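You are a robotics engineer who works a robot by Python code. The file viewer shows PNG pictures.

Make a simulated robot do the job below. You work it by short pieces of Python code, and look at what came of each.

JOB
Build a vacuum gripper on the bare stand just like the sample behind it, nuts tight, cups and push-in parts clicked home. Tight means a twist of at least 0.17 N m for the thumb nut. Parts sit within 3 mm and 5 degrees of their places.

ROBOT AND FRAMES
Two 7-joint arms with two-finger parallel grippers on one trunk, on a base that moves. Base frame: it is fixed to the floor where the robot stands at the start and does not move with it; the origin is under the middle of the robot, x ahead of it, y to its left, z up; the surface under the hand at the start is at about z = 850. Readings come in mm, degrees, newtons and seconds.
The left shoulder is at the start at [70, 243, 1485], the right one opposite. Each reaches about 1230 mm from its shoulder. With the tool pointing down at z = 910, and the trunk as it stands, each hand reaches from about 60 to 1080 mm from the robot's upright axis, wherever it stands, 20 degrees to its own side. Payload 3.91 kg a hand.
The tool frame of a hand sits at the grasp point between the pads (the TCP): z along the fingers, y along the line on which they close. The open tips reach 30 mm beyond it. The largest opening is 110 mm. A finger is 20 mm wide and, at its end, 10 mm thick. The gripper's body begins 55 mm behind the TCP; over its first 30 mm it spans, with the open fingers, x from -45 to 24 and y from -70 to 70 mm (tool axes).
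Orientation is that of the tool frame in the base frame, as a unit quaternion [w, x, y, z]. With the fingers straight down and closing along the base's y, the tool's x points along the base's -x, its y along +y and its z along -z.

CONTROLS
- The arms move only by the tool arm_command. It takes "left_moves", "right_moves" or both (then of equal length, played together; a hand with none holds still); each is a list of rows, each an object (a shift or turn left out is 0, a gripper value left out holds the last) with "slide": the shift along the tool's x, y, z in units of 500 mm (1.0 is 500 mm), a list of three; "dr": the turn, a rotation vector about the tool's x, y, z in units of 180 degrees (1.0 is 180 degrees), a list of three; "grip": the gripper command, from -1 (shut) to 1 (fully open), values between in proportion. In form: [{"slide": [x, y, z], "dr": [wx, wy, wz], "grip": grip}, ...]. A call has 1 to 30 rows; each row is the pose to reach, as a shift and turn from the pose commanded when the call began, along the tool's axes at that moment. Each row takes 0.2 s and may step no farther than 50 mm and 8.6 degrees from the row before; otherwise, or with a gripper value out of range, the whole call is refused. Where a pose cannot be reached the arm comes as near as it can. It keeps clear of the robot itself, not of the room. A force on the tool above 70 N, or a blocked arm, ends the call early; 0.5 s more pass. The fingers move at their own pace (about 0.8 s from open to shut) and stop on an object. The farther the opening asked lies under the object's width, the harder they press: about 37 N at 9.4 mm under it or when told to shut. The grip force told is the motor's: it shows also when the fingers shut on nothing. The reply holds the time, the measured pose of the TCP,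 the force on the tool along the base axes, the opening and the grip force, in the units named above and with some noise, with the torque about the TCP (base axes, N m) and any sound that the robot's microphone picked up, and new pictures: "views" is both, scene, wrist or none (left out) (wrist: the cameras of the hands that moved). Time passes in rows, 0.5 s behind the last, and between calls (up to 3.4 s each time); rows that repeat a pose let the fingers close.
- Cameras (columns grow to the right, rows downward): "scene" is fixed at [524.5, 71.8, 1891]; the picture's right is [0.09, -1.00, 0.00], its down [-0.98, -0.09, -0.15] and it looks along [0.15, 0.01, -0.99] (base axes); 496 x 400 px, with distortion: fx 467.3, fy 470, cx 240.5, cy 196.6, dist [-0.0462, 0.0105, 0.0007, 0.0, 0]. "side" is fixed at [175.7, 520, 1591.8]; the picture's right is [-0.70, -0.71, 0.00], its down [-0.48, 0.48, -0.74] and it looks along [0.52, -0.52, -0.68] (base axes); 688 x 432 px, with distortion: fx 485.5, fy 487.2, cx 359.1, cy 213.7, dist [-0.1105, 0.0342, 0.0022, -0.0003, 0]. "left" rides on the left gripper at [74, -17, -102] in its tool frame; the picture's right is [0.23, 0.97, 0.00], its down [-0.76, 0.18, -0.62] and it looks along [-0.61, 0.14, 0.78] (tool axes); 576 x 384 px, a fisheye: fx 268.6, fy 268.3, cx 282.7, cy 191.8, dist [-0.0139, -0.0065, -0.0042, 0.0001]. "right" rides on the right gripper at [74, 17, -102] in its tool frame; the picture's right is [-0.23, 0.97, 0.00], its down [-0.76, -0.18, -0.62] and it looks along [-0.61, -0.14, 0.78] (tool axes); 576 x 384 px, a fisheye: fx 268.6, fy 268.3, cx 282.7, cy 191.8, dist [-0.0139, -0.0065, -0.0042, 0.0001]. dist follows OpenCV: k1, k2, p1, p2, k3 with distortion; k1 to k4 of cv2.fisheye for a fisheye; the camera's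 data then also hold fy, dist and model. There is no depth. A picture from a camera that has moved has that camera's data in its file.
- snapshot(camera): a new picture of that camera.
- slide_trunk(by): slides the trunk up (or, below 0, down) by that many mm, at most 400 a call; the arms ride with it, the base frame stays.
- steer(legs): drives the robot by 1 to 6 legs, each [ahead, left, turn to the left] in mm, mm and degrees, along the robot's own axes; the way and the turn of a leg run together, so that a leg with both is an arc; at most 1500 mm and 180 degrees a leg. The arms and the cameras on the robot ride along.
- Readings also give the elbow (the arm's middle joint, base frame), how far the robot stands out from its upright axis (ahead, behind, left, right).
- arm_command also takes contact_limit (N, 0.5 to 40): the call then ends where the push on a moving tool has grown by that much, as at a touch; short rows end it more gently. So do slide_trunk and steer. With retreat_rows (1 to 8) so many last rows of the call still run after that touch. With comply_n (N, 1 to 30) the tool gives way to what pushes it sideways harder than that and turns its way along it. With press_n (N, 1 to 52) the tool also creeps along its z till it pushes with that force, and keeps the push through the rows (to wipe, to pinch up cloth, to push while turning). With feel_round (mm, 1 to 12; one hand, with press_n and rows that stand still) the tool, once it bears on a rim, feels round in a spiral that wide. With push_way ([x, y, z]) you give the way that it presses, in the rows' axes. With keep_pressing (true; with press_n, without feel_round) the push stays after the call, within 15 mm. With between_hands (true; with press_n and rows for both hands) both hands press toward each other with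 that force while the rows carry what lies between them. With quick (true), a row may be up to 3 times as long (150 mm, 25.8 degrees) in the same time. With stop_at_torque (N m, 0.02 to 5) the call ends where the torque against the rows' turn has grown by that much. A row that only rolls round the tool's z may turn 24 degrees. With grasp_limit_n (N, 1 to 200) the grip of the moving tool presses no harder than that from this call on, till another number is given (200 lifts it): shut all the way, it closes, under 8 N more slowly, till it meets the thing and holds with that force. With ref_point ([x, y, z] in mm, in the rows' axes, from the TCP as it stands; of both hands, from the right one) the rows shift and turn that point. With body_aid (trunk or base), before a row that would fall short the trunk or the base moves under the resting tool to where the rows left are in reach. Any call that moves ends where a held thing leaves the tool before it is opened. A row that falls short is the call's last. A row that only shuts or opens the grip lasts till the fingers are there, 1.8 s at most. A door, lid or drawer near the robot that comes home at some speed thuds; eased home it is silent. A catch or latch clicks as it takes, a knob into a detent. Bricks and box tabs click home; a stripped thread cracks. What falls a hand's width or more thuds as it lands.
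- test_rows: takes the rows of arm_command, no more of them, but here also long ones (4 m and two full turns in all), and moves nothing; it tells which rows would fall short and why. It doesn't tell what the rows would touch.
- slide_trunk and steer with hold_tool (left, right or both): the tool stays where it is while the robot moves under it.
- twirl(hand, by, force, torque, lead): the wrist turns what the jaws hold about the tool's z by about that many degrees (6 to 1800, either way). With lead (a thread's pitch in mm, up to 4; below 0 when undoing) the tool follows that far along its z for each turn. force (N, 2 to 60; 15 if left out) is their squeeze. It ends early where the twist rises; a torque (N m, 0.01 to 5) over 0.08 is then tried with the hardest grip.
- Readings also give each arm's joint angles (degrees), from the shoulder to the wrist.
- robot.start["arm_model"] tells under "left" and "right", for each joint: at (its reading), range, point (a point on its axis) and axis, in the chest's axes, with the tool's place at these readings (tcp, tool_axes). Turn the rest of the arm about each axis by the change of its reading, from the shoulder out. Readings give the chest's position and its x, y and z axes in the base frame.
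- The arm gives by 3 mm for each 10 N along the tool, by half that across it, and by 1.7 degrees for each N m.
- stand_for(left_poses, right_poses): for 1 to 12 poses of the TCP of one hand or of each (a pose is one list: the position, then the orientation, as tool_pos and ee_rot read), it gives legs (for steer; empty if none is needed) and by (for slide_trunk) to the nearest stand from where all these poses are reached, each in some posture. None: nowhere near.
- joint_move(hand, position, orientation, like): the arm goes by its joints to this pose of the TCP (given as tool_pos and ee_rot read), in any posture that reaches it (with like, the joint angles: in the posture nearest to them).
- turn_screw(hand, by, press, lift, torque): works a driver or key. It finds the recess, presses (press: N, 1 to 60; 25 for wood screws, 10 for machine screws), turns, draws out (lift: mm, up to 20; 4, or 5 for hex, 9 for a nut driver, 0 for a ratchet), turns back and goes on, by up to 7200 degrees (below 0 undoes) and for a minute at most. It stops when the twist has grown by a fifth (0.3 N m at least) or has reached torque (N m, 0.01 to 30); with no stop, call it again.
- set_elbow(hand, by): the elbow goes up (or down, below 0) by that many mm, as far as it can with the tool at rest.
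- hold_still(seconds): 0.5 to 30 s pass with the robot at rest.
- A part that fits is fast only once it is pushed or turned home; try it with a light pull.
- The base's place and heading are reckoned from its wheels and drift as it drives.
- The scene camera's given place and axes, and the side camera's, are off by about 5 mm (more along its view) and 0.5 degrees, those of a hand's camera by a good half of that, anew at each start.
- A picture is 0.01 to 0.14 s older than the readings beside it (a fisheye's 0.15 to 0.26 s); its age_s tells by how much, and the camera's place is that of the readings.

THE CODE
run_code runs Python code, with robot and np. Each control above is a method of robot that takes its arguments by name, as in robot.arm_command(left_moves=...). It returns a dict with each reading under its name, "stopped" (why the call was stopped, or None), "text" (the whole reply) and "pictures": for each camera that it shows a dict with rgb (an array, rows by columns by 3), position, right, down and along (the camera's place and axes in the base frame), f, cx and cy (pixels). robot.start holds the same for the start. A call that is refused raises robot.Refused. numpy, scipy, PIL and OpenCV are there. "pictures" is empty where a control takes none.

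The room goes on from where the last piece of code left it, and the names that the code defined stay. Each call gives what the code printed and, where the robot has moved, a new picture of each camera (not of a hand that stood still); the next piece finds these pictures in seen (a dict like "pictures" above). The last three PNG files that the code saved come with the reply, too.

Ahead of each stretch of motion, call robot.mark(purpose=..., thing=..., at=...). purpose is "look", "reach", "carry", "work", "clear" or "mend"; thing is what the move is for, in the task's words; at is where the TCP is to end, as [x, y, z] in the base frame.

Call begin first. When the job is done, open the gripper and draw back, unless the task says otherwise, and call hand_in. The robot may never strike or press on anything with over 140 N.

Request:
begin()

```text
The code runs in /workdir/runs/start0.
time: 0.0
left_tool_pos: [560.3, 426.4, 1216.6]
left_ee_rot: [0.0, 0.0, 1.0, -0.001]
left_force: [-0.3, -0.2, -0.1]
left_torque: [0.02, -0.04, 0.05]
left_grip_width: 110.1
left_finger_force: 0.0
left_joint angles: [32.0, 74.8, -34.8, 129.0, 78.4, -96.4, 46.7]
left_elbow: [180.3, 760.6, 1365.0]
right_tool_pos: [764.4, -28.6, 1227.7]
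right_ee_rot: [0.0, -0.001, 1.0, 0.001]
right_force: [0.4, -0.4, 1.8]
right_torque: [0.01, -0.01, 0.0]
right_grip_width: 110.1
right_finger_force: 0.0
right_joint angles: [121.1, 15.5, -139.1, 101.6, -61.0, 49.4, -118.1]
right_elbow: [533.8, -360.9, 1732.8]
trunk travel left (down, up): [-930.0, 10.0]
robot x, y, heading: [-1.4, 0.2, 0.1]
stands out: [829.0, 270.0, 857.0, 446.0]
chest position: [12.4, 5.5, 1484.7]
chest axes: [[1.0, 0.0, -0.0085], [0.0, 1.0, -0.0034], [0.0085, 0.0034, 1.0]]
at 0 s; pictures: scene, right, left, side
```

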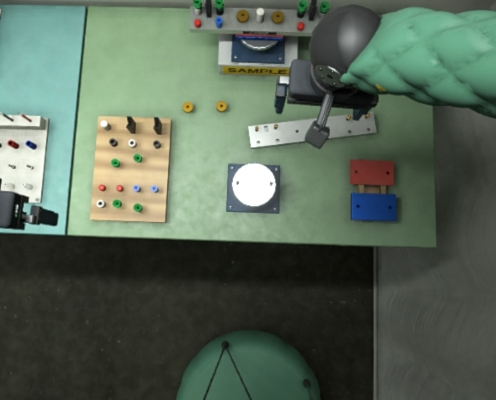

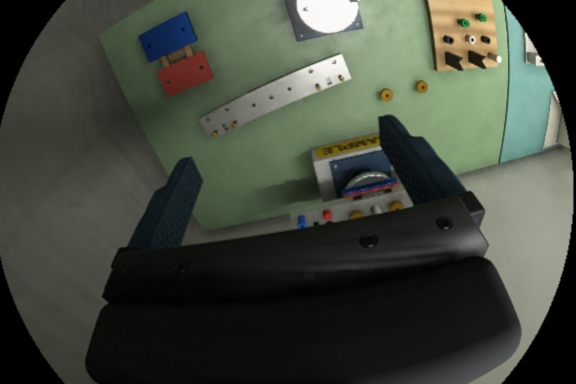

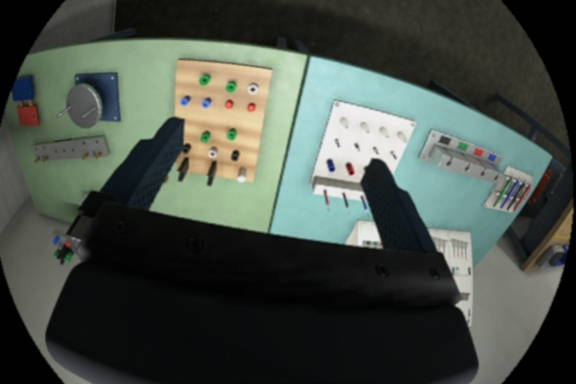

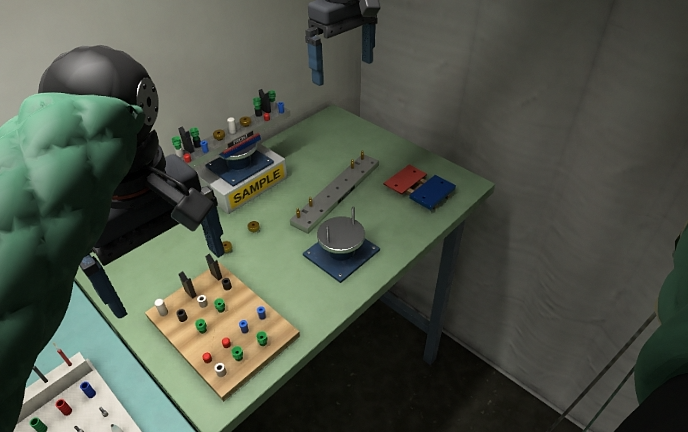

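```python
import cv2, os
from PIL import Image
print(robot.start.keys())
P=robot.start['pictures']
for k,v in P.items(): print(k,{a:(b if a!='rgb' else b.shape) for a,b in v.items()})
print(robot.start['arm_model'])
def crop(pic,x0,y0,x1,y1,s,name):
    im=pic['rgb'] if isinstance(pic,dict) else pic
    c=cv2.resize(np.ascontiguousarray(im[y0:y1,x0:x1]),None,fx=s,fy=s,interpolation=cv2.INTER_CUBIC)
    Image.fromarray(c).save(name)
crop(P['side'],160,75,310,225,7,'a.png')
crop(P['scene'],170,0,420,130,5,'b.png')
crop(P['side'],270,130,470,290,6,'c.png')
```

```text
dict_keys(['stopped', 'text', 'time', 'left_tool_pos', 'left_ee_rot', 'left_force', 'left_torque', 'left_grip_width', 'left_finger_force', 'left_joint angles', 'left_elbow', 'right_tool_pos', 'right_ee_rot', 'right_force', 'right_torque', 'right_grip_width', 'right_finger_force', 'right_joint angles', 'right_elbow', 'trunk travel left (down, up)', 'robot x, y, heading', 'stands out', 'chest position', 'chest axes', 'pictures', 'arm_model'])
scene {'position': array([ 524.5,   71.8, 1891. ]), 'right': array([ 0.0935, -0.9956,  0.    ]), 'down': array([-0.9849, -0.0925, -0.146 ]), 'along': array([ 0.1454,  0.0137, -0.9893]), 'f': 467.3, 'cx': 240.5, 'cy': 196.6, 'fy': 470.0, 'dist': array([-0.0462,  0.0105,  0.0007,  0.    ,  0.    ]), 'model': 'radial', 'age_s': 0.054, 'rgb': (400, 496, 3)}
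right {'position': array([ 688.7,  -10.9, 1330.8]), 'right': array([2.284e-01, 9.736e-01, 7.000e-04]), 'down': array([ 0.7609, -0.1789,  0.6237]), 'along': array([ 0.6073, -0.1419, -0.7817]), 'f': 268.6, 'cx': 282.7, 'cy': 191.8, 'fy': 268.3, 'dist': array([-0.0139, -0.0065, -0.0042,  0.0001]), 'model': 'fisheye', 'age_s': 0.175, 'rgb': (384, 576, 3)}
left {'position': array([ 486.7,  408.6, 1319. ]), 'right': array([-2.261e-01,  9.741e-01, -3.000e-04]), 'down': array([0.7622, 0.1771, 0.6226]), 'along': array([ 0.6066,  0.1405, -0.7825]), 'f': 268.6, 'cx': 282.7, 'cy': 191.8, 'fy': 268.3, 'dist': array([-0.0139, -0.0065, -0.0042,  0.0001]), 'model': 'fisheye', 'age_s': 0.172, 'rgb': (384, 576, 3)}
side {'position': array([ 175.7,  520. , 1591.8]), 'right': array([-0.7019, -0.7123,  0.    ]), 'down': array([-0.4826,  0.4756, -0.7354]), 'along': array([ 0.5239, -0.5162, -0.6776]), 'f': 485.5, 'cx': 359.1, 'cy': 213.7, 'fy': 487.2, 'dist': array([-0.1105,  0.0342,  0.0022, -0.0003,  0.    ]), 'model': 'radial', 'age_s': 0.035, 'rgb': (432, 688, 3)}
{'left': {'at': [31.96, 74.77, -34.8, 128.99, 78.38, -96.43, 46.69], 'range': [[-66.0, 170.0], [-23.0, 147.0], [-147.0, 147.0], [2.0, 144.0], [-164.0, 164.0], [-115.0, 115.0], [-172.0, 172.0]], 'point': [[57.3, 150.8, 1.8], [57.3, 237.4, 2.1], [80.2, 394.1, -33.4], [170.2, 754.1, -116.9], [305.9, 662.8, -104.9], [536.6, 417.0, -64.7], [537.5, 417.3, -119.7]], 'axis': [[0.0, -1.0, -0.0034], [0.8438, -0.0018, 0.5366], [-0.1409, -0.9656, 0.2184], [-0.0564, -0.2124, -0.9756], [-0.6796, 0.724, -0.1183], [-0.7278, -0.6856, -0.0151], [-0.0154, -0.0057, 0.9999]], 'slides': [False, False, False, False, False, False, False], 'tcp': [539.5, 418.1, -254.7], 'tool_axes': [[-0.9999, 0.0005, -0.0154], [0.0004, 1.0, 0.0057], [0.0154, 0.0057, -0.9999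]]}, 'right': {'at': [121.08, 15.47, -139.09, 101.59, -60.97, 49.43, -118.08], 'range': [[-66.0, 170.0], [-23.0, 147.0], [-147.0, 147.0], [2.0, 144.0], [-164.0, 164.0], [-115.0, 115.0], [-172.0, 172.0]], 'point': [[57.3, -160.9, 0.7], [57.3, -247.6, 0.4], [190.5, -291.1, 82.1], [521.6, -369.2, 252.4], [614.4, -266.6, 164.3], [739.4, -37.8, -53.0], [740.3, -37.4, -108.0]], 'axis': [[0.0, -1.0, -0.0034], [0.5236, 0.0029, -0.852], [0.8211, -0.2684, 0.5037], [-0.1712, 0.726, 0.666], [0.3683, 0.6741, -0.6402], [-0.882, 0.471, -0.0115], [0.0163, 0.0062, -0.9998]], 'slides': [False, False, False, False, False, False, False], 'tcp': [742.5, -36.6, -243.0], 'tool_axes': [[-0.9999, 0.0004, -0.0163], [0.0003, 1.0, 0.0062], [0.0163, 0.0062, -0.9998]]}}
at 0 s; pictures: a.png, b.png, c.png
```

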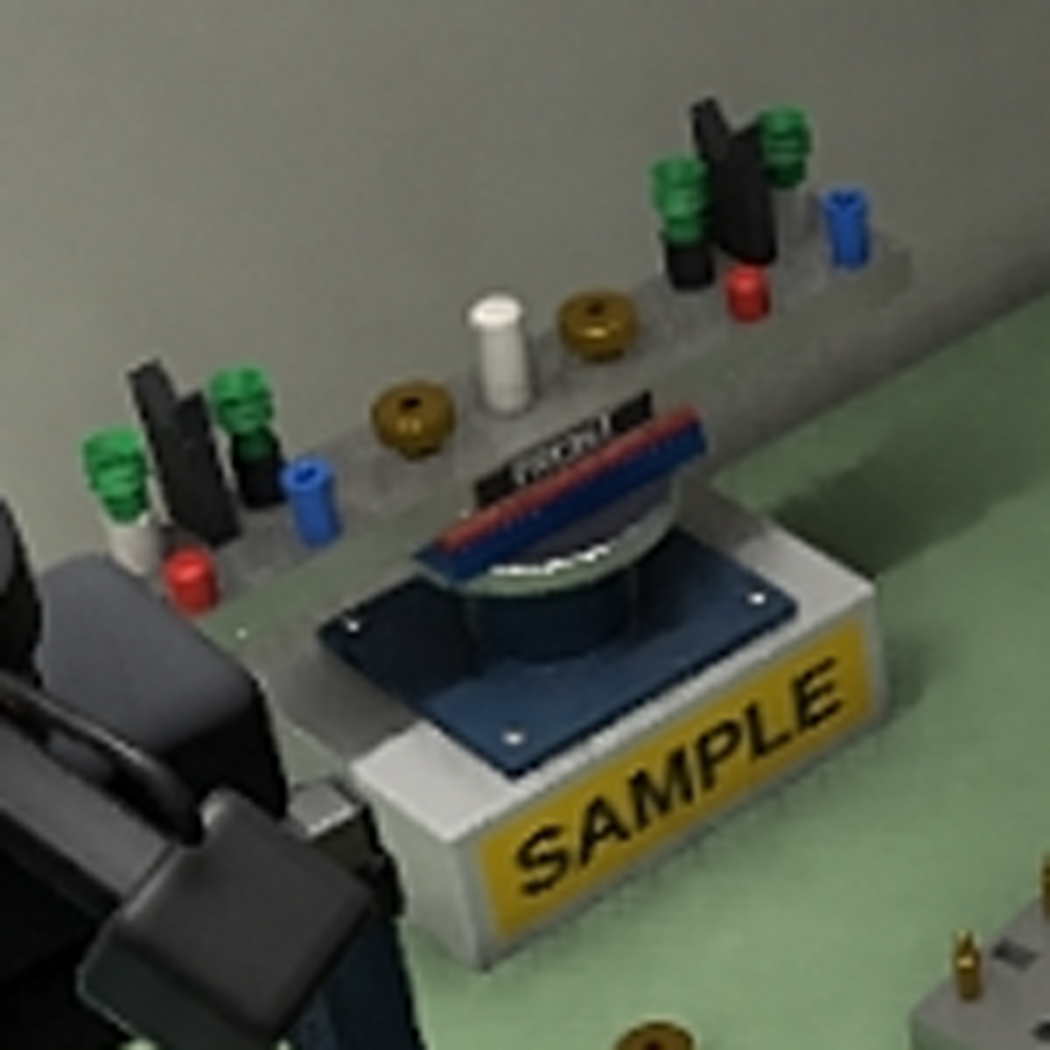

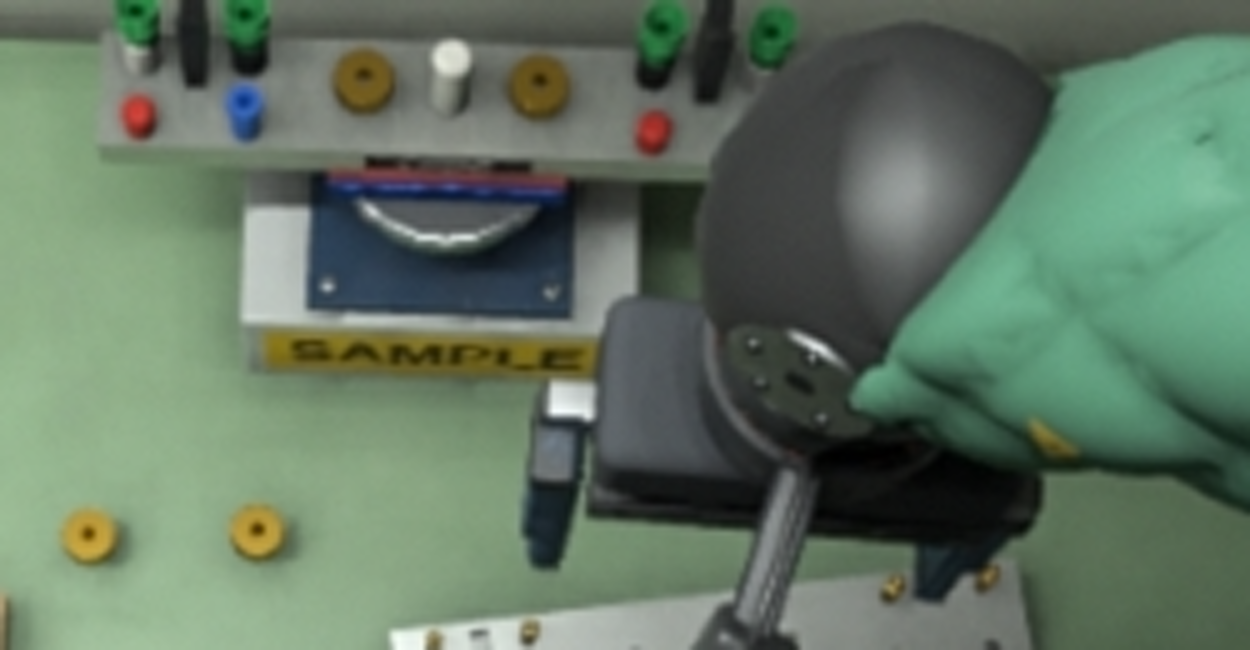

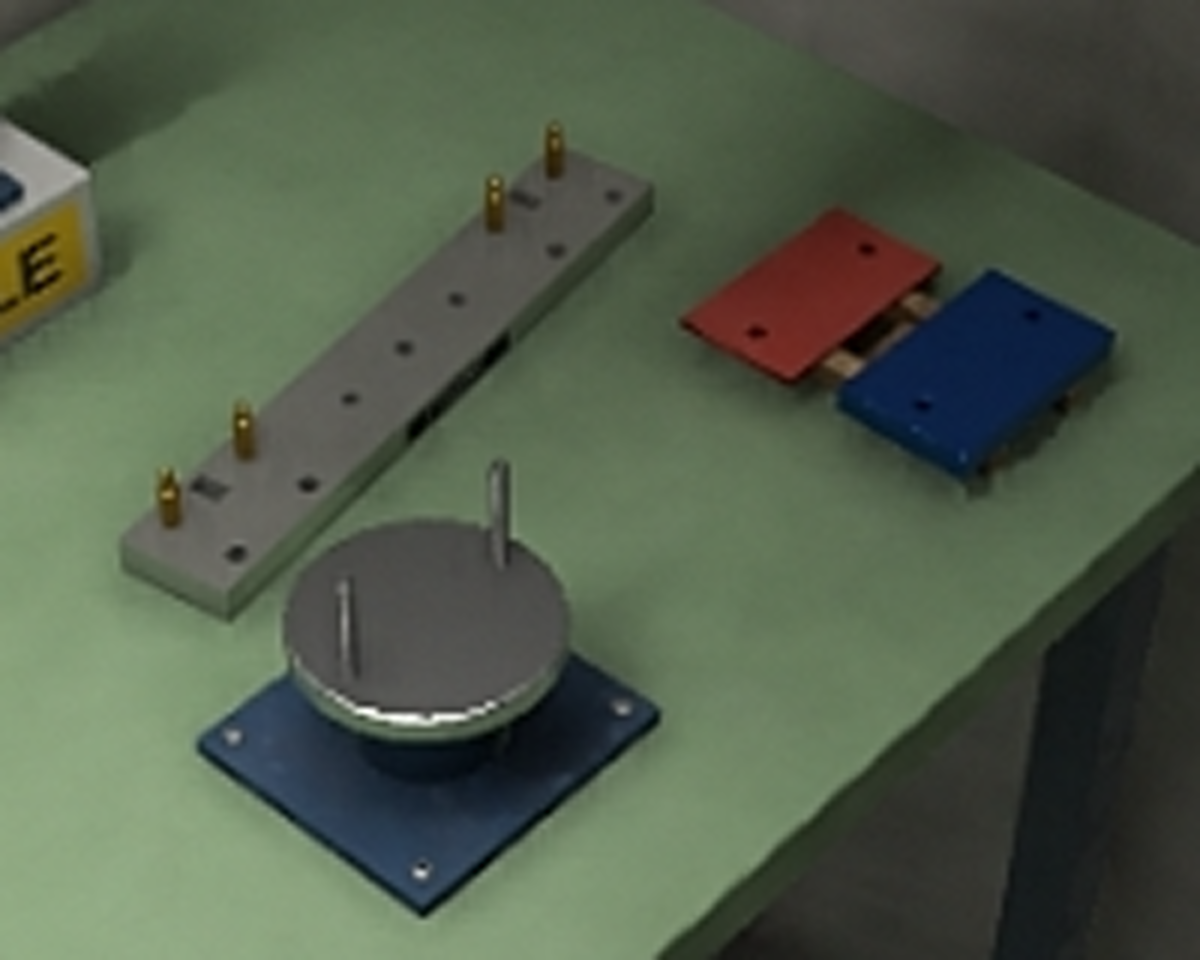

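```python
def snap(cam,n=6):
    ps=[]
    for i in range(n):
        r=robot.snapshot(camera=cam)
        ps.append(r['pictures'][cam])
    p=dict(ps[-1]); p['rgb']=np.mean([q['rgb'].astype(float) for q in ps],0).round().astype(np.uint8)
    return p
S0={c:snap(c,8) for c in ['scene','side','left','right']}
crop(S0['side'],135,245,305,405,7,'a.png')
crop(S0['scene'],80,95,240,230,8,'b.png')
crop(S0['left'],160,45,290,200,7,'c.png')
print(robot.snapshot(camera='scene')['text'])
```

```text
taken
at 0 s; pictures: a.png, b.png, c.png
```

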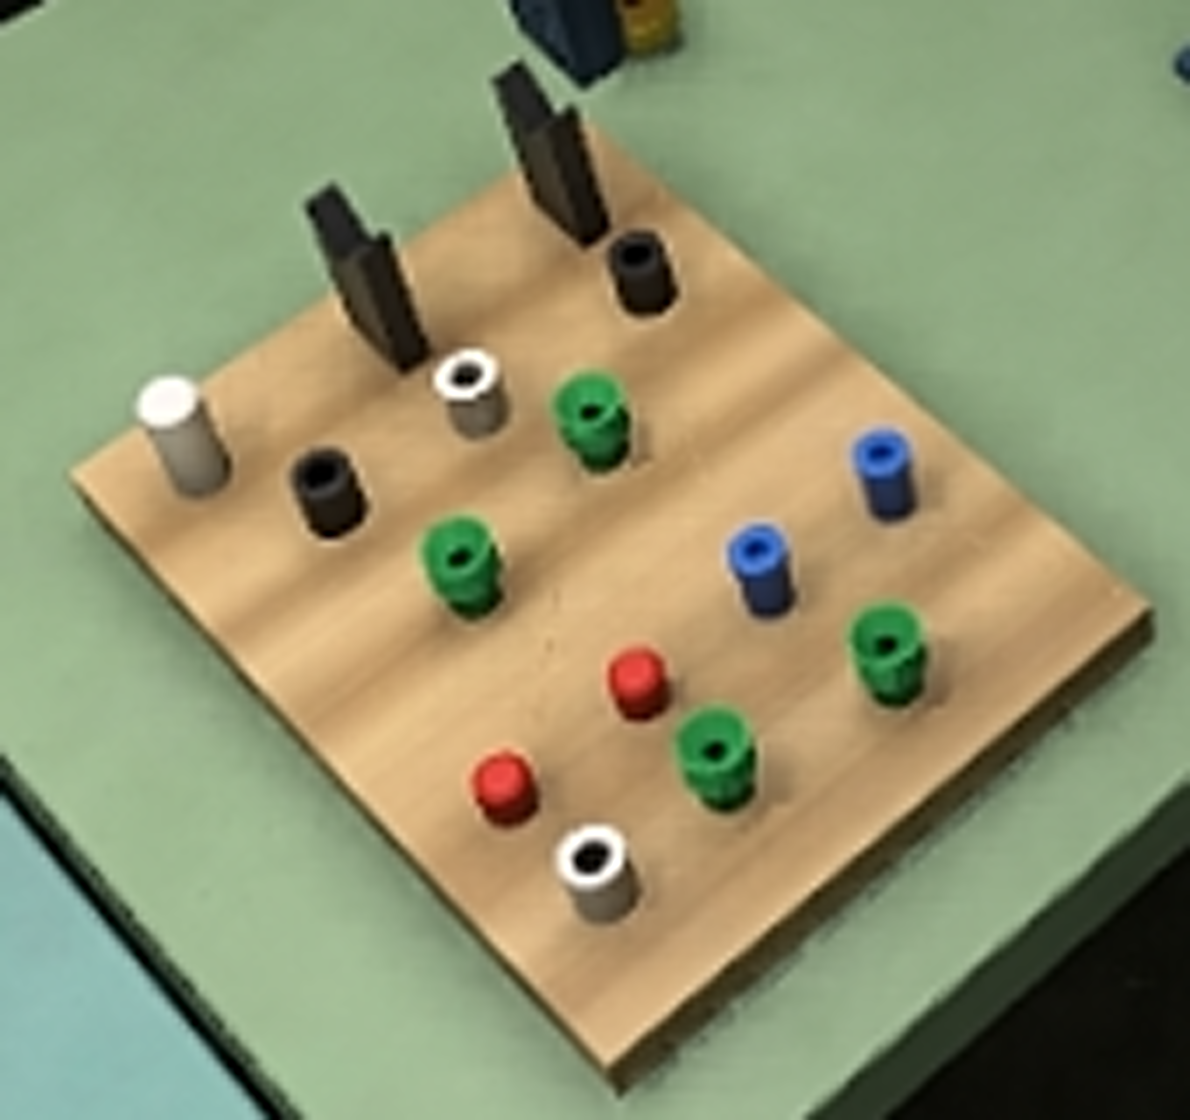

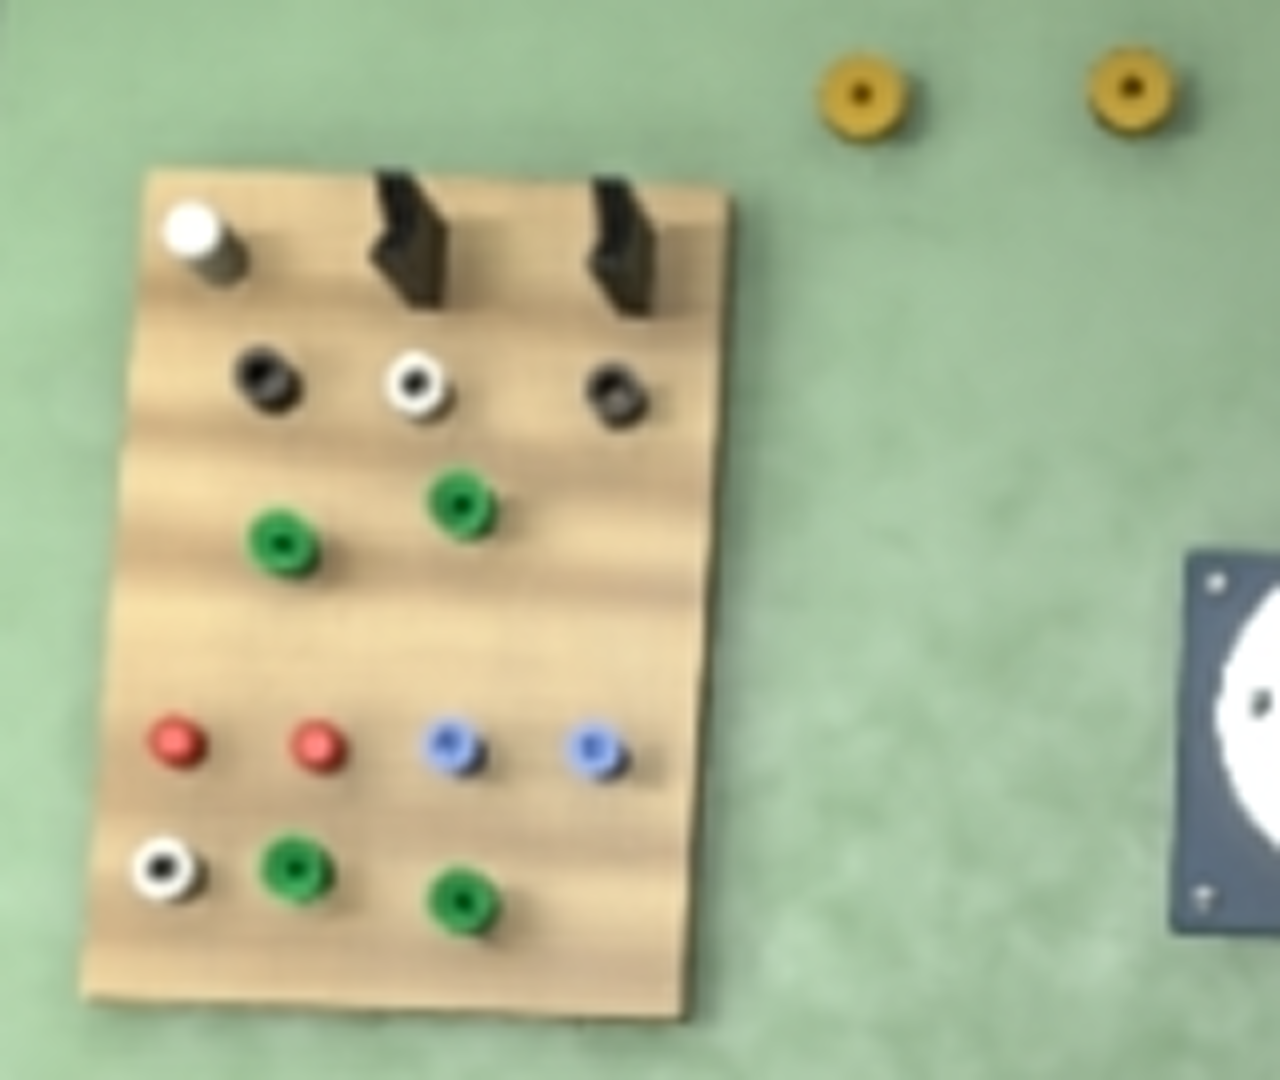

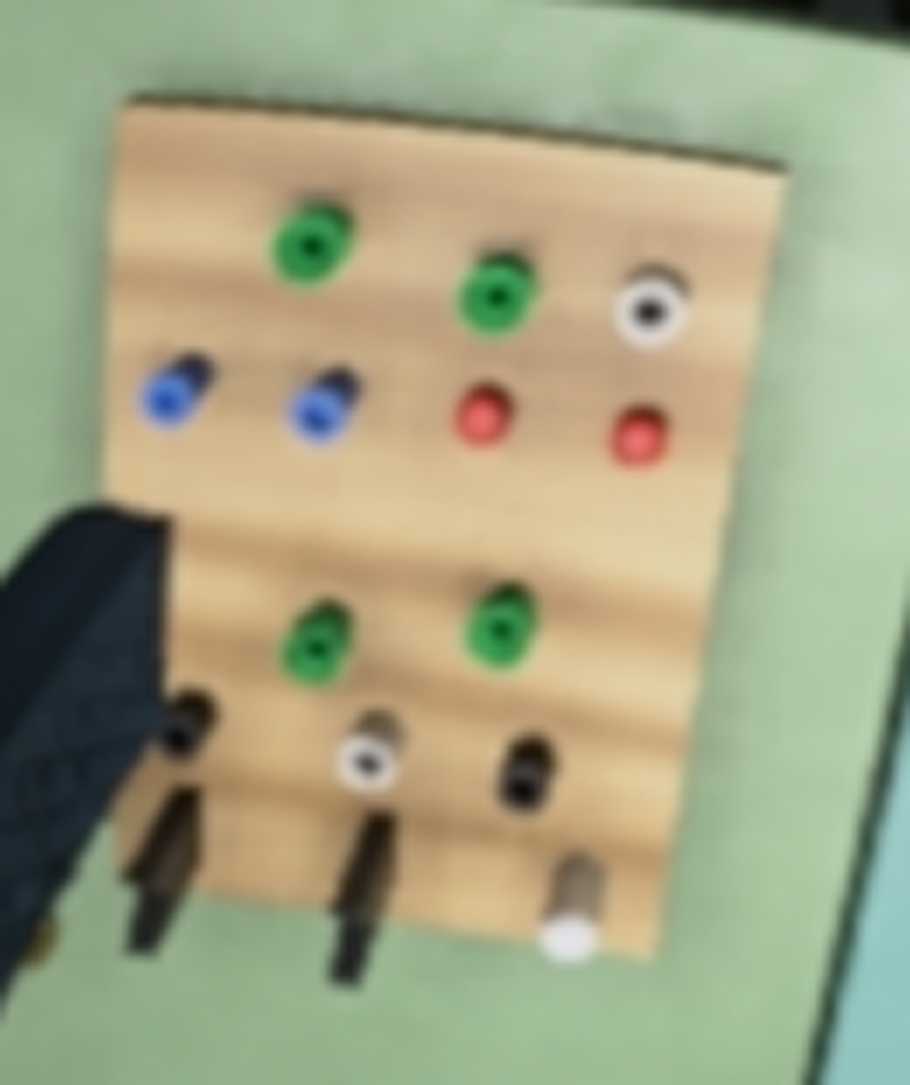

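```python
from scipy.spatial.transform import Rotation as Rot
from scipy.optimize import least_squares
def camR(p):
    R=np.array([p['right'],p['down'],p['along']],float)
    u,s,vt=np.linalg.svd(R); return u@vt
def proj(p,X):
    X=np.atleast_2d(np.asarray(X,float))
    c=(X-np.asarray(p['position']))@camR(p).T
    d=p['dist']
    if p['model']=='fisheye':
        r=np.hypot(c[:,0],c[:,1]); th=np.arctan2(r,c[:,2])
        td=th*(1+d[0]*th**2+d[1]*th**4+d[2]*th**6+d[3]*th**8)
        s=td/np.maximum(r,1e-9); x=c[:,0]*s; y=c[:,1]*s
    else:
        a=c[:,0]/c[:,2]; b=c[:,1]/c[:,2]; r2=a*a+b*b
        k=1+d[0]*r2+d[1]*r2**2+d[4]*r2**3
        x=a*k+2*d[2]*a*b+d[3]*(r2+2*a*a); y=b*k+d[2]*(r2+2*b*b)+2*d[3]*a*b
    return np.stack([p['f']*x+p['cx'],p['fy']*y+p['cy']],1)
def ray(p,uv):
    uv=np.atleast_2d(np.asarray(uv,float))
    K=np.array([[p['f'],0,p['cx']],[0,p['fy'],p['cy']],[0,0,1]])
    if p['model']=='fisheye':
        x=(uv[:,0]-p['cx'])/p['f']; y=(uv[:,1]-p['cy'])/p['fy']; td=np.hypot(x,y); th=td.copy(); d=p['dist']
        for i in range(30): th=td/(1+d[0]*th**2+d[1]*th**4+d[2]*th**6+d[3]*th**8)
        s=np.sin(th)/np.maximum(td,1e-9); c=np.stack([x*s,y*s,np.cos(th)],1)
    else:
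        n=cv2.undistortPointsIter(uv.reshape(-1,1,2),K,np.asarray(p['dist'],float),None,None,(3,50,1e-10)).reshape(-1,2)
        c=np.c_[n,np.ones(len(n))]; c/=np.linalg.norm(c,axis=1)[:,None]
    return c@camR(p)
def onz(p,uv,z):
    d=ray(p,uv); o=np.asarray(p['position'],float)
    out=o+d*((z-o[2])/d[:,2])[:,None]
    return out[0] if np.ndim(uv)==1 else out
def tri(obs):
    A=np.zeros((3,3)); b=np.zeros(3)
    for p,uv in obs:
        d=ray(p,uv)[0]; M=np.eye(3)-np.outer(d,d); A+=M; b+=M@np.asarray(p['position'])
    X=np.linalg.solve(A,b)
    return X,[ (proj(p,X)[0]-uv).round(1) for p,uv in obs]
def uc(x0,y0,s,u,v): return np.array([x0+(u+.5)/s-.5,y0+(v+.5)/s-.5])
np.set_printoptions(precision=2,suppress=True,linewidth=160)
crop(S0['right'],280,130,420,240,8,'a.png')
crop(S0['right'],130,0,370,150,5,'b.png')
crop(S0['scene'],215,100,410,230,6,'c.png')
```

```text
at 0 s; pictures: a.png, b.png, c.png
```

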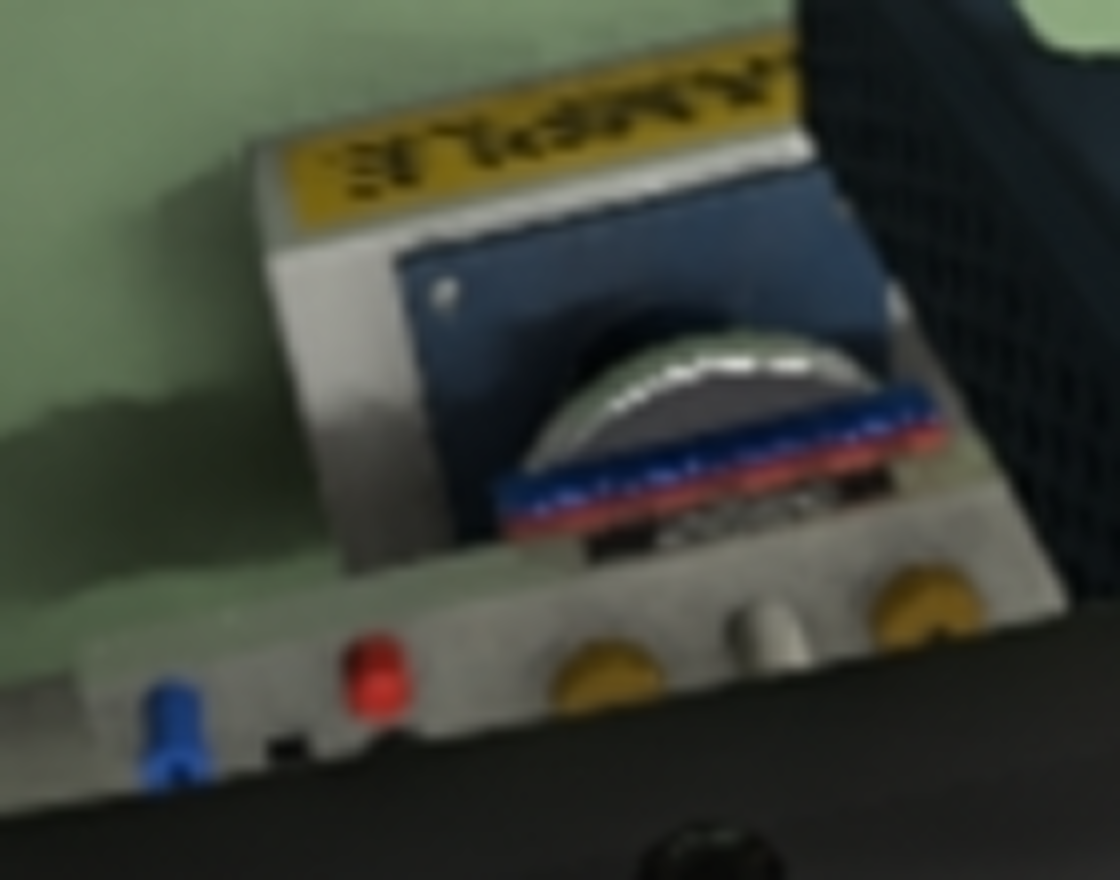

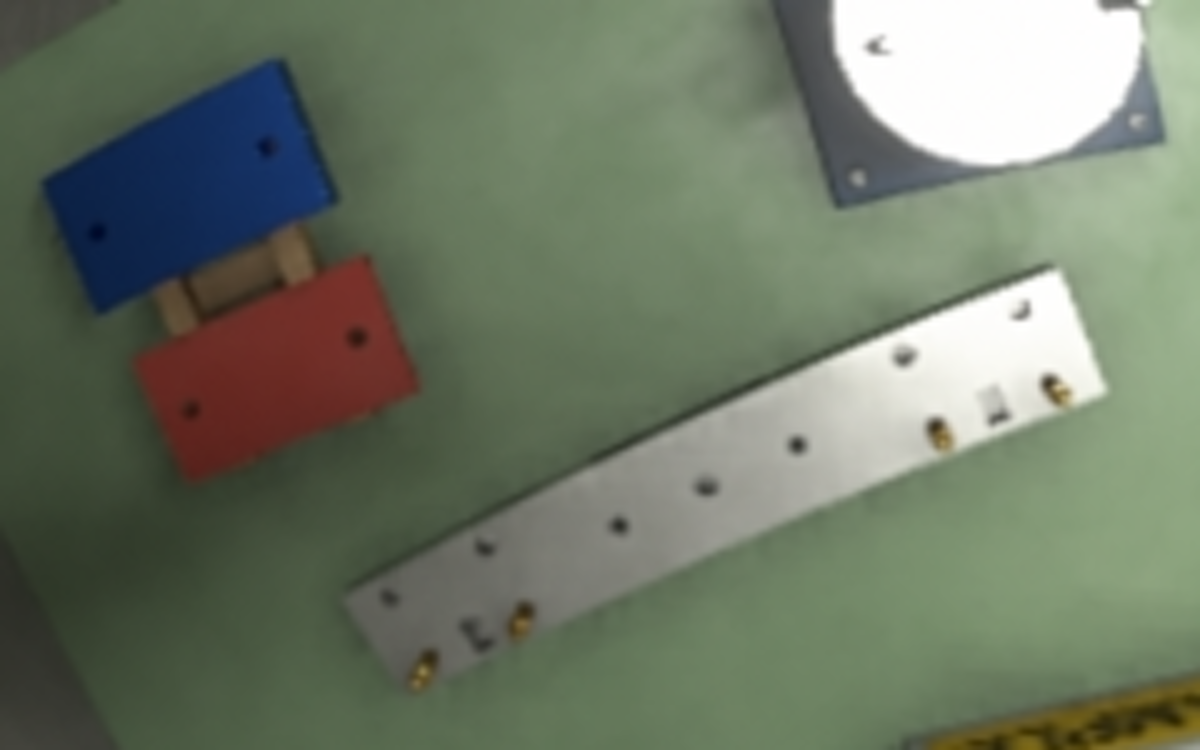

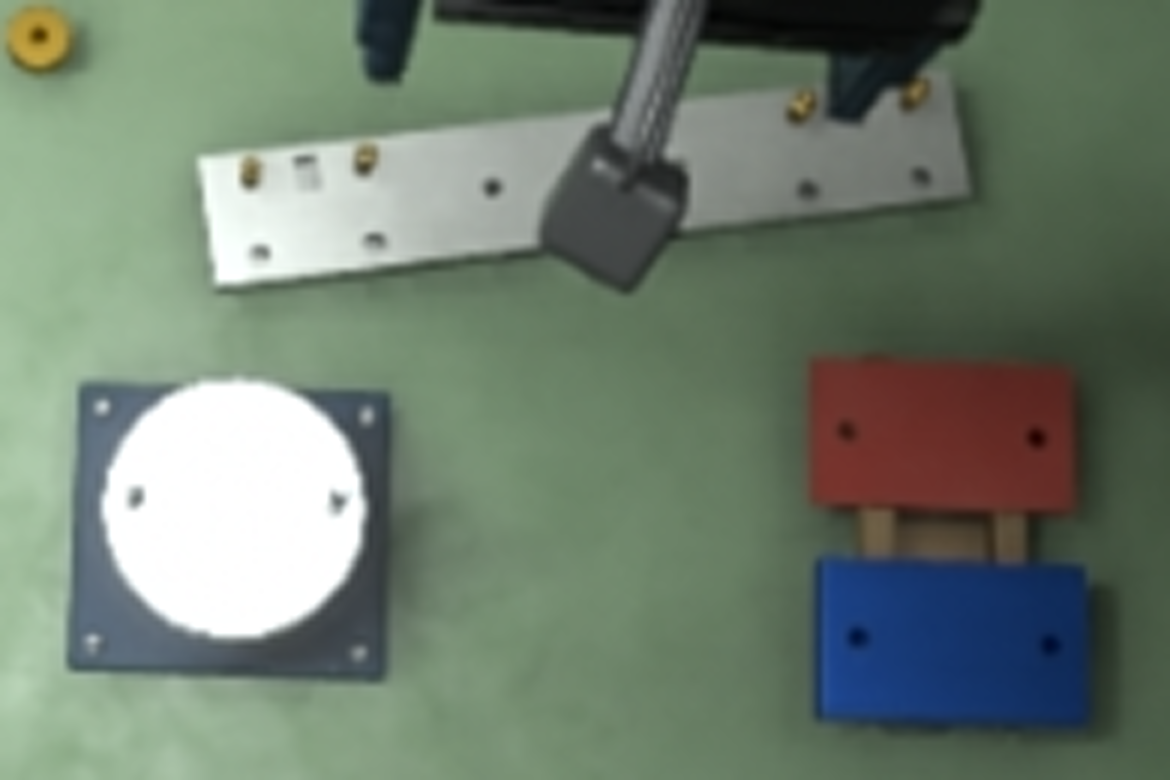

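```python
CR={'s1':('side',270,130,6),'c1':('scene',215,100,6),'r1':('right',130,0,5),'s2':('side',135,245,7),'c2':('scene',80,95,8),'l2':('left',160,45,7),
    's3':('side',160,75,7),'c3':('scene',170,0,5),'r3':('right',280,130,8)}
OB={
'blueL':dict(s1=(923,404),c1=(858,637),r1=(267,146)),'blueR':dict(s1=(1031,315),c1=(1050,645),r1=(97,232)),
'redL':dict(s1=(757,331),c1=(847,431),r1=(357,337)),'redR':dict(s1=(867,248),c1=(1036,437),r1=(191,410)),
'bF1':dict(s1=(236,553),c1=(260,251),r1=(1020,310)),'bF2':dict(s1=(308,484),c1=(374,240),r1=(904,354)),
'bF3':dict(s1=(556,250),c1=(808,189),r1=(485,547)),'bF4':dict(s1=(613,196),c1=(921,176),r1=(390,597)),
'bHL':dict(s1=(350,398),c1=(492,187),r1=(797,444)),'bHC':dict(s1=(404,347),r1=(706,486)),'bHR':dict(s1=(457,299),r1=(619,525)),
'bslotL':dict(s1=(209,488),c1=(307,172),r1=(993,404)),'bslotR':dict(s1=(524,199),r1=(477,635)),
'bcFL':dict(s1=(229,592),c1=(216,286),r1=(1057,268)),'bcBL':dict(s1=(121,541),c1=(198,157),r1=(1107,392)),'bcFR':dict(s1=(654,185),c1=(969,194),r1=(343,600)),
'pin1':dict(s1=(168,470),c1=(250,163),r1=(1062,400)),'pin2':dict(s1=(242,403),c1=(367,150),r1=(942,446)),'pin3':dict(s1=(494,177),c1=(806,97),r1=(517,633)),'pin4':dict(s1=(554,124),c1=(921,84),r1=(417,683)),
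'scBL':dict(s1=(233,736),c1=(102,406),r1=(1137,122)),'scBR':dict(c1=(367,413),r1=(857,178)),'scFL':dict(s1=(421,871),c1=(93,641)),'scFR':dict(s1=(622,708),c1=(359,653)),
'studL':dict(s1=(345,580),c1=(136,493)),'studR':dict(s1=(499,464),c1=(342,497)),
'peg':dict(s2=(169,402),c2=(192,228),l2=(568,940)),'blkA':dict(s2=(322,470),c2=(260,372),l2=(522,790)),
'whtA':dict(s2=(466,375),c2=(414,382),l2=(367,763)),'blkB':dict(s2=(637,252),c2=(610,388),l2=(178,738)),
'red1':dict(s2=(502,778),c2=(174,739),l2=(638,440)),'red2':dict(s2=(637,672),c2=(316,745),l2=(483,420)),
'blu1':dict(s2=(758,548),c2=(449,742),l2=(316,415)),'blu2':dict(s2=(882,452),c2=(592,746),l2=(167,400)),
'whtB':dict(s2=(591,858),c2=(162,867),l2=(650,311)),
'cup1':dict(s2=(458,557),c2=(282,542),l2=(501,629)),'cup2':dict(s2=(590,411),c2=(461,502),l2=(317,648)),
'cup3':dict(s2=(714,749),c2=(295,867),l2=(497,296)),'cup4':dict(s2=(885,643),c2=(462,901),l2=(312,246)),
'brdBL':dict(s2=(70,472),c2=(147,170),l2=(655,958)),'brdFL':dict(s2=(610,1068),c2=(82,995),l2=(787,175)),'brdFR':dict(s2=(1150,605),c2=(683,1015),l2=(120,105)),
'S_red1':dict(s3=(187,565),c3=(138,112)),'S_blu1':dict(s3=(308,473),c3=(244,99)),'S_red2':dict(s3=(746,280),c3=(654,127),r3=(379,692)),
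'S_blu2':dict(s3=(845,199),r3=(178,772)),
'S_peg':dict(s3=(496,312),c3=(451,58)),'S_nutL':dict(s3=(411,403),c3=(363,74),r3=(938,635)),'S_nutR':dict(s3=(596,310),c3=(539,79)),
'S_scFL':dict(s3=(513,738),c3=(327,286)),'S_scFR':dict(s3=(757,598),c3=(551,291),r3=(446,290)),
}
def obs_of(name):
    return [(CR[k][0],uc(*CR[k][1:],*uv)) for k,uv in OB[name].items()]
def pert(p,x):
    q=dict(p); q['position']=np.asarray(p['position'])+x[:3]
    R=camR(p)@Rot.from_rotvec(np.radians(x[3:6])).as_matrix().T
    q['right'],q['down'],q['along']=R; return q
cams=['scene','side','left','right']; names=list(OB)
X0=np.array([tri([(S0[c],uv) for c,uv in obs_of(n)])[0] for n in names])
def res(x):
    C={c:pert(S0[c],x[6*i:6*i+6]) for i,c in enumerate(cams)}
    X=x[24:].reshape(-1,3); r=[]
    for n,Xn in zip(names,X):
        for c,uv in obs_of(n): r+=list((proj(C[c],Xn)[0]-uv)/0.3)
    for i,c in enumerate(cams):
        sp,sa=(4,0.4) if i<2 else (2,0.25)
        r+=list(x[6*i:6*i+3]/sp)+list(x[6*i+3:6*i+6]/sa)
    return np.array(r)
sol=least_squares(res,np.r_[np.zeros(24),X0.ravel()],loss='soft_l1')
print(sol.x[:24].reshape(4,6))
C0={c:pert(S0[c],sol.x[6*i:6*i+6]) for i,c in enumerate(cams)}
PT=dict(zip(names,sol.x[24:].reshape(-1,3)))
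for n in names: print(n,PT[n].round(1),[ (proj(C0[c],PT[n])[0]-uv).round(1).tolist() for c,uv in obs_of(n)])
```

```text
[[-1.98  0.08  6.22 -0.05  0.5  -0.46]
 [ 2.31 -9.63 -3.94  0.07 -0.01 -0.15]
 [-0.31  0.76 -0.55 -0.03  0.05  0.48]
 [ 0.25  0.2   0.4   0.1  -0.05 -0.13]]
blueL [ 665.4 -175.5  874.4] [[-0.1, -0.0], [-0.1, 0.2], [-0.0, 0.1]]
blueR [ 669.1 -246.7  874.7] [[0.1, -0.0], [-0.0, -0.1], [0.0, -0.0]]
redL [ 743.7 -169.4  867.5] [[-0.1, 0.0], [0.1, -0.0], [-0.0, -0.1]]
redR [ 747.9 -240.6  867.3] [[-0.1, 0.0], [0.0, -0.1], [-0.1, -0.1]]
bF1 [792.2  55.6 866.8] [[-0.1, -0.1], [-0.1, 0.5], [-0.1, 0.1]]
bF2 [800.7  13.1 867.3] [[0.1, -0.0], [-0.1, 0.2], [-0.0, 0.2]]
bF3 [ 835.1 -150.2  867.6] [[-0.0, -0.0], [0.1, 0.0], [0.1, -0.0]]
bF4 [ 844.2 -192.6  867.5] [[0.0, -0.0], [0.0, -0.0], [0.0, -0.0]]
bHL [825.4 -30.2 867.5] [[0.1, 0.0], [0.0, 0.0], [0.1, 0.1]]
bHC [833.4 -65.4 867.3] [[0.1, 0.0], [0.0, 0.0]]
bHR [839.9 -99.7 868. ] [[-0.0, -0.0], [-0.0, -0.0]]
bslotL [824.9  40.4 867.2] [[0.0, -0.0], [-0.1, 0.1], [-0.0, 0.1]]
bslotR [ 869.  -165.3  867.2] [[-0.0, -0.0], [-0.0, -0.0]]
bcFL [778.4  70.9 867.4] [[-0.3, -0.1], [-0.0, -0.1], [-0.2, -0.2]]
bcBL [827.1  81.7 866.8] [[-0.6, -0.1], [0.0, 0.2], [-0.1, -0.0]]
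bcFR [ 839.9 -212.   865.3] [[-0.2, -0.0], [0.1, -0.2], [-0.1, -0.3]]
pin1 [819.7  61.4 892.5] [[-0.0, 0.1], [0.4, -0.1], [0.1, -0.1]]
pin2 [828.7  18.6 892.5] [[0.1, 0.1], [0.4, -0.2], [0.3, -0.1]]
pin3 [ 861.8 -141.7  894.3] [[0.0, 0.0], [0.1, 0.1], [0.1, 0.1]]
pin4 [ 870.8 -184.5  894.4] [[-0.0, -0.0], [0.2, 0.1], [0.1, -0.0]]
scBL [730.7 109.9 859. ] [[-0.1, -0.0], [-0.0, -0.0], [-0.1, -0.1]]
scBR [735.1  10.6 866.5] [[-0.0, -0.0], [-0.0, -0.0]]
scFL [641.8 105.3 859.5] [[-0.1, -0.0], [0.0, 0.1]]
scFR [646.2   6.4 859.2] [[0.1, 0.0], [-0.1, -0.1]]
studL [683.6  92.8 953.4] [[0.8, 0.0], [-0.2, -0.4]]
studR [687.7  22.6 954.9] [[0.5, 0.0], [-0.2, -0.3]]
peg [798.2 400.6 897.6] [[-0.0, -0.2], [-0.0, -0.1], [0.1, -0.4]]
blkA [762.  380.4 884.6] [[0.0, 0.1], [-0.0, 0.0], [-0.1, 0.1]]
whtA [762.9 337.  884. ] [[0.1, -0.0], [0.0, 0.0], [0.1, 0.0]]
blkB [765.5 282.  884.6] [[-0.0, 0.1], [0.0, 0.0], [-0.1, 0.1]]
red1 [658.4 393.5 877.1] [[0.0, 0.0], [0.0, 0.0], [-0.0, 0.1]]
red2 [660.3 353.8 877.7] [[-0.2, 0.1], [-0.1, -0.1], [-0.3, -0.1]]
blu1 [662.5 314.1 888. ] [[-0.1, -0.1], [0.1, 0.1], [0.1, -0.0]]
blu2 [664.6 274.7 887.9] [[-0.2, -0.1], [0.2, 0.2], [0.1, -0.0]]
whtB [622.5 390.5 882.4] [[0.0, -0.1], [0.1, -0.0], [0.2, -0.0]]
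cup1 [714.9 368.4 883.9] [[0.3, -0.0], [-0.0, -0.0], [0.2, 0.1]]
cup2 [730.1 319.9 884. ] [[0.0, 0.0], [0.0, 0.0], [0.0, 0.1]]
cup3 [625.4 353.6 884. ] [[0.0, -0.0], [0.0, -0.0], [0.0, -0.0]]
cup4 [620.2 306.8 884.6] [[0.1, 0.0], [-0.1, -0.1], [-0.0, 0.0]]
brdBL [822.6 426.3 867.1] [[0.2, 0.1], [-0.2, -0.2], [-0.1, 0.0]]
brdFL [586.7 414.5 863.1] [[-0.3, 0.0], [0.1, 0.1], [-0.2, -0.1]]
brdFR [595.7 246.4 863.9] [[-0.0, 0.0], [-0.0, 0.1], [-0.0, 0.1]]
S_red1 [ 990.6  200.3 1015.8] [[0.4, 0.1], [-0.2, -0.2]]
S_blu1 [ 994.2  156.5 1024.8] [[-0.2, -0.0], [0.1, 0.1]]
S_red2 [1002.    -8.9 1014.8] [[-0.1, 0.1], [0.1, 0.1], [0.1, 0.1]]
S_blu2 [1003.4  -52.2 1026. ] [[0.1, 0.1], [0.0, 0.1]]
S_peg [1012.9   75.4 1035.7] [[-0.0, -0.0], [0.0, 0.0]]
S_nutL [1011.7  110.6 1019.8] [[-0.1, -0.1], [-0.1, 0.1], [-0.2, 0.0]]
S_nutR [1016.4   39.2 1018.9] [[-0.2, -0.0], [0.1, 0.1]]
S_scFL [965.9 122.5 920.9] [[0.4, 0.0], [-0.2, -0.2]]
S_scFR [971.6  23.3 920.4] [[0.0, 0.1], [-0.1, 0.1], [-0.0, 0.2]]
at 0 s; pictures: none, as the robot has not moved
```

```python
def q2R(q): return Rot.from_quat([q[1],q[2],q[3],q[0]]).as_matrix()
def R2q(R):
    q=Rot.from_matrix(R).as_quat(); return [q[3],q[0],q[1],q[2]]
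def pose(r,h): return np.array(r[h+'_tool_pos'],float),q2R(r[h+'_ee_rot'])
def view(pic,x0,y0,x1,y1,s,name,pts=None,lines=None,gain=1.0,gamma=1.0,grid=False):
    im=pic['rgb'].astype(float)/255
    im=np.clip(im*gain,0,1)**gamma
    H,W=im.shape[:2]
    M=np.array([[s,0,-x0*s+(s-1)/2],[0,s,-y0*s+(s-1)/2]],float)
    c=cv2.warpAffine((im*255).astype(np.uint8),M,(int((x1-x0)*s),int((y1-y0)*s)),flags=cv2.INTER_CUBIC)
    f=lambda uv:(int(round(((uv[0]-x0+.5)*s-.5)*16)),int(round(((uv[1]-y0+.5)*s-.5)*16)))
    if pts is not None:
        for uv in proj(pic,pts): cv2.circle(c,f(uv),2*16,(255,0,255),-1,cv2.LINE_AA,4)
    if lines is not None:
        for L in lines:
            uv=proj(pic,L)
            for a,b in zip(uv[:-1],uv[1:]): cv2.line(c,f(a),f(b),(255,0,255),1,cv2.LINE_AA,4)
    if name: Image.fromarray(c).save(name)
    return c
for h,nm in (('right','a.png'),('left','b.png')):
    p,R=pose(robot.start,h)
    print(h,R.T@(S0[h]['position']-p), camR(S0[h])@R)
    L=[]
    for sg in (1,-1):
        for z in (30,0):
            L.append(np.array([[10,55*sg,z],[-10,55*sg,z],[-10,65*sg,z],[10,65*sg,z],[10,55*sg,z]])@R.T+p)
    view(S0[h],80,90,510,300,3.3,nm,lines=L,gamma=0.5)
for n,(z,uvs) in {'stud bases':(None,[(352,676),(502,566)])}.items():
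    for uv,k in zip(uvs,['studL','studR']):
        for z in (905,910,915): print(k,z,onz(C0['side'],uc(270,130,6,*uv),z))
crop(S0['side'],210,205,280,265,14,'c.png')
```

```text
right [  75.66   18.06 -103.06] [[-0.23  0.97  0.  ]
 [-0.76 -0.18 -0.62]
 [-0.61 -0.14  0.78]]
left [  73.6   -18.   -102.36] [[ 0.23  0.97 -0.  ]
 [-0.76  0.18 -0.62]
 [-0.61  0.14  0.78]]
studL 905 [688.58  90.34 905.  ]
studL 910 [684.84  93.41 910.  ]
studL 915 [681.1   96.49 915.  ]
studR 905 [691.05  19.86 905.  ]
studR 910 [687.29  23.45 910.  ]
studR 915 [683.54  27.04 915.  ]
at 0 s; pictures: a.png, b.png, c.png
```

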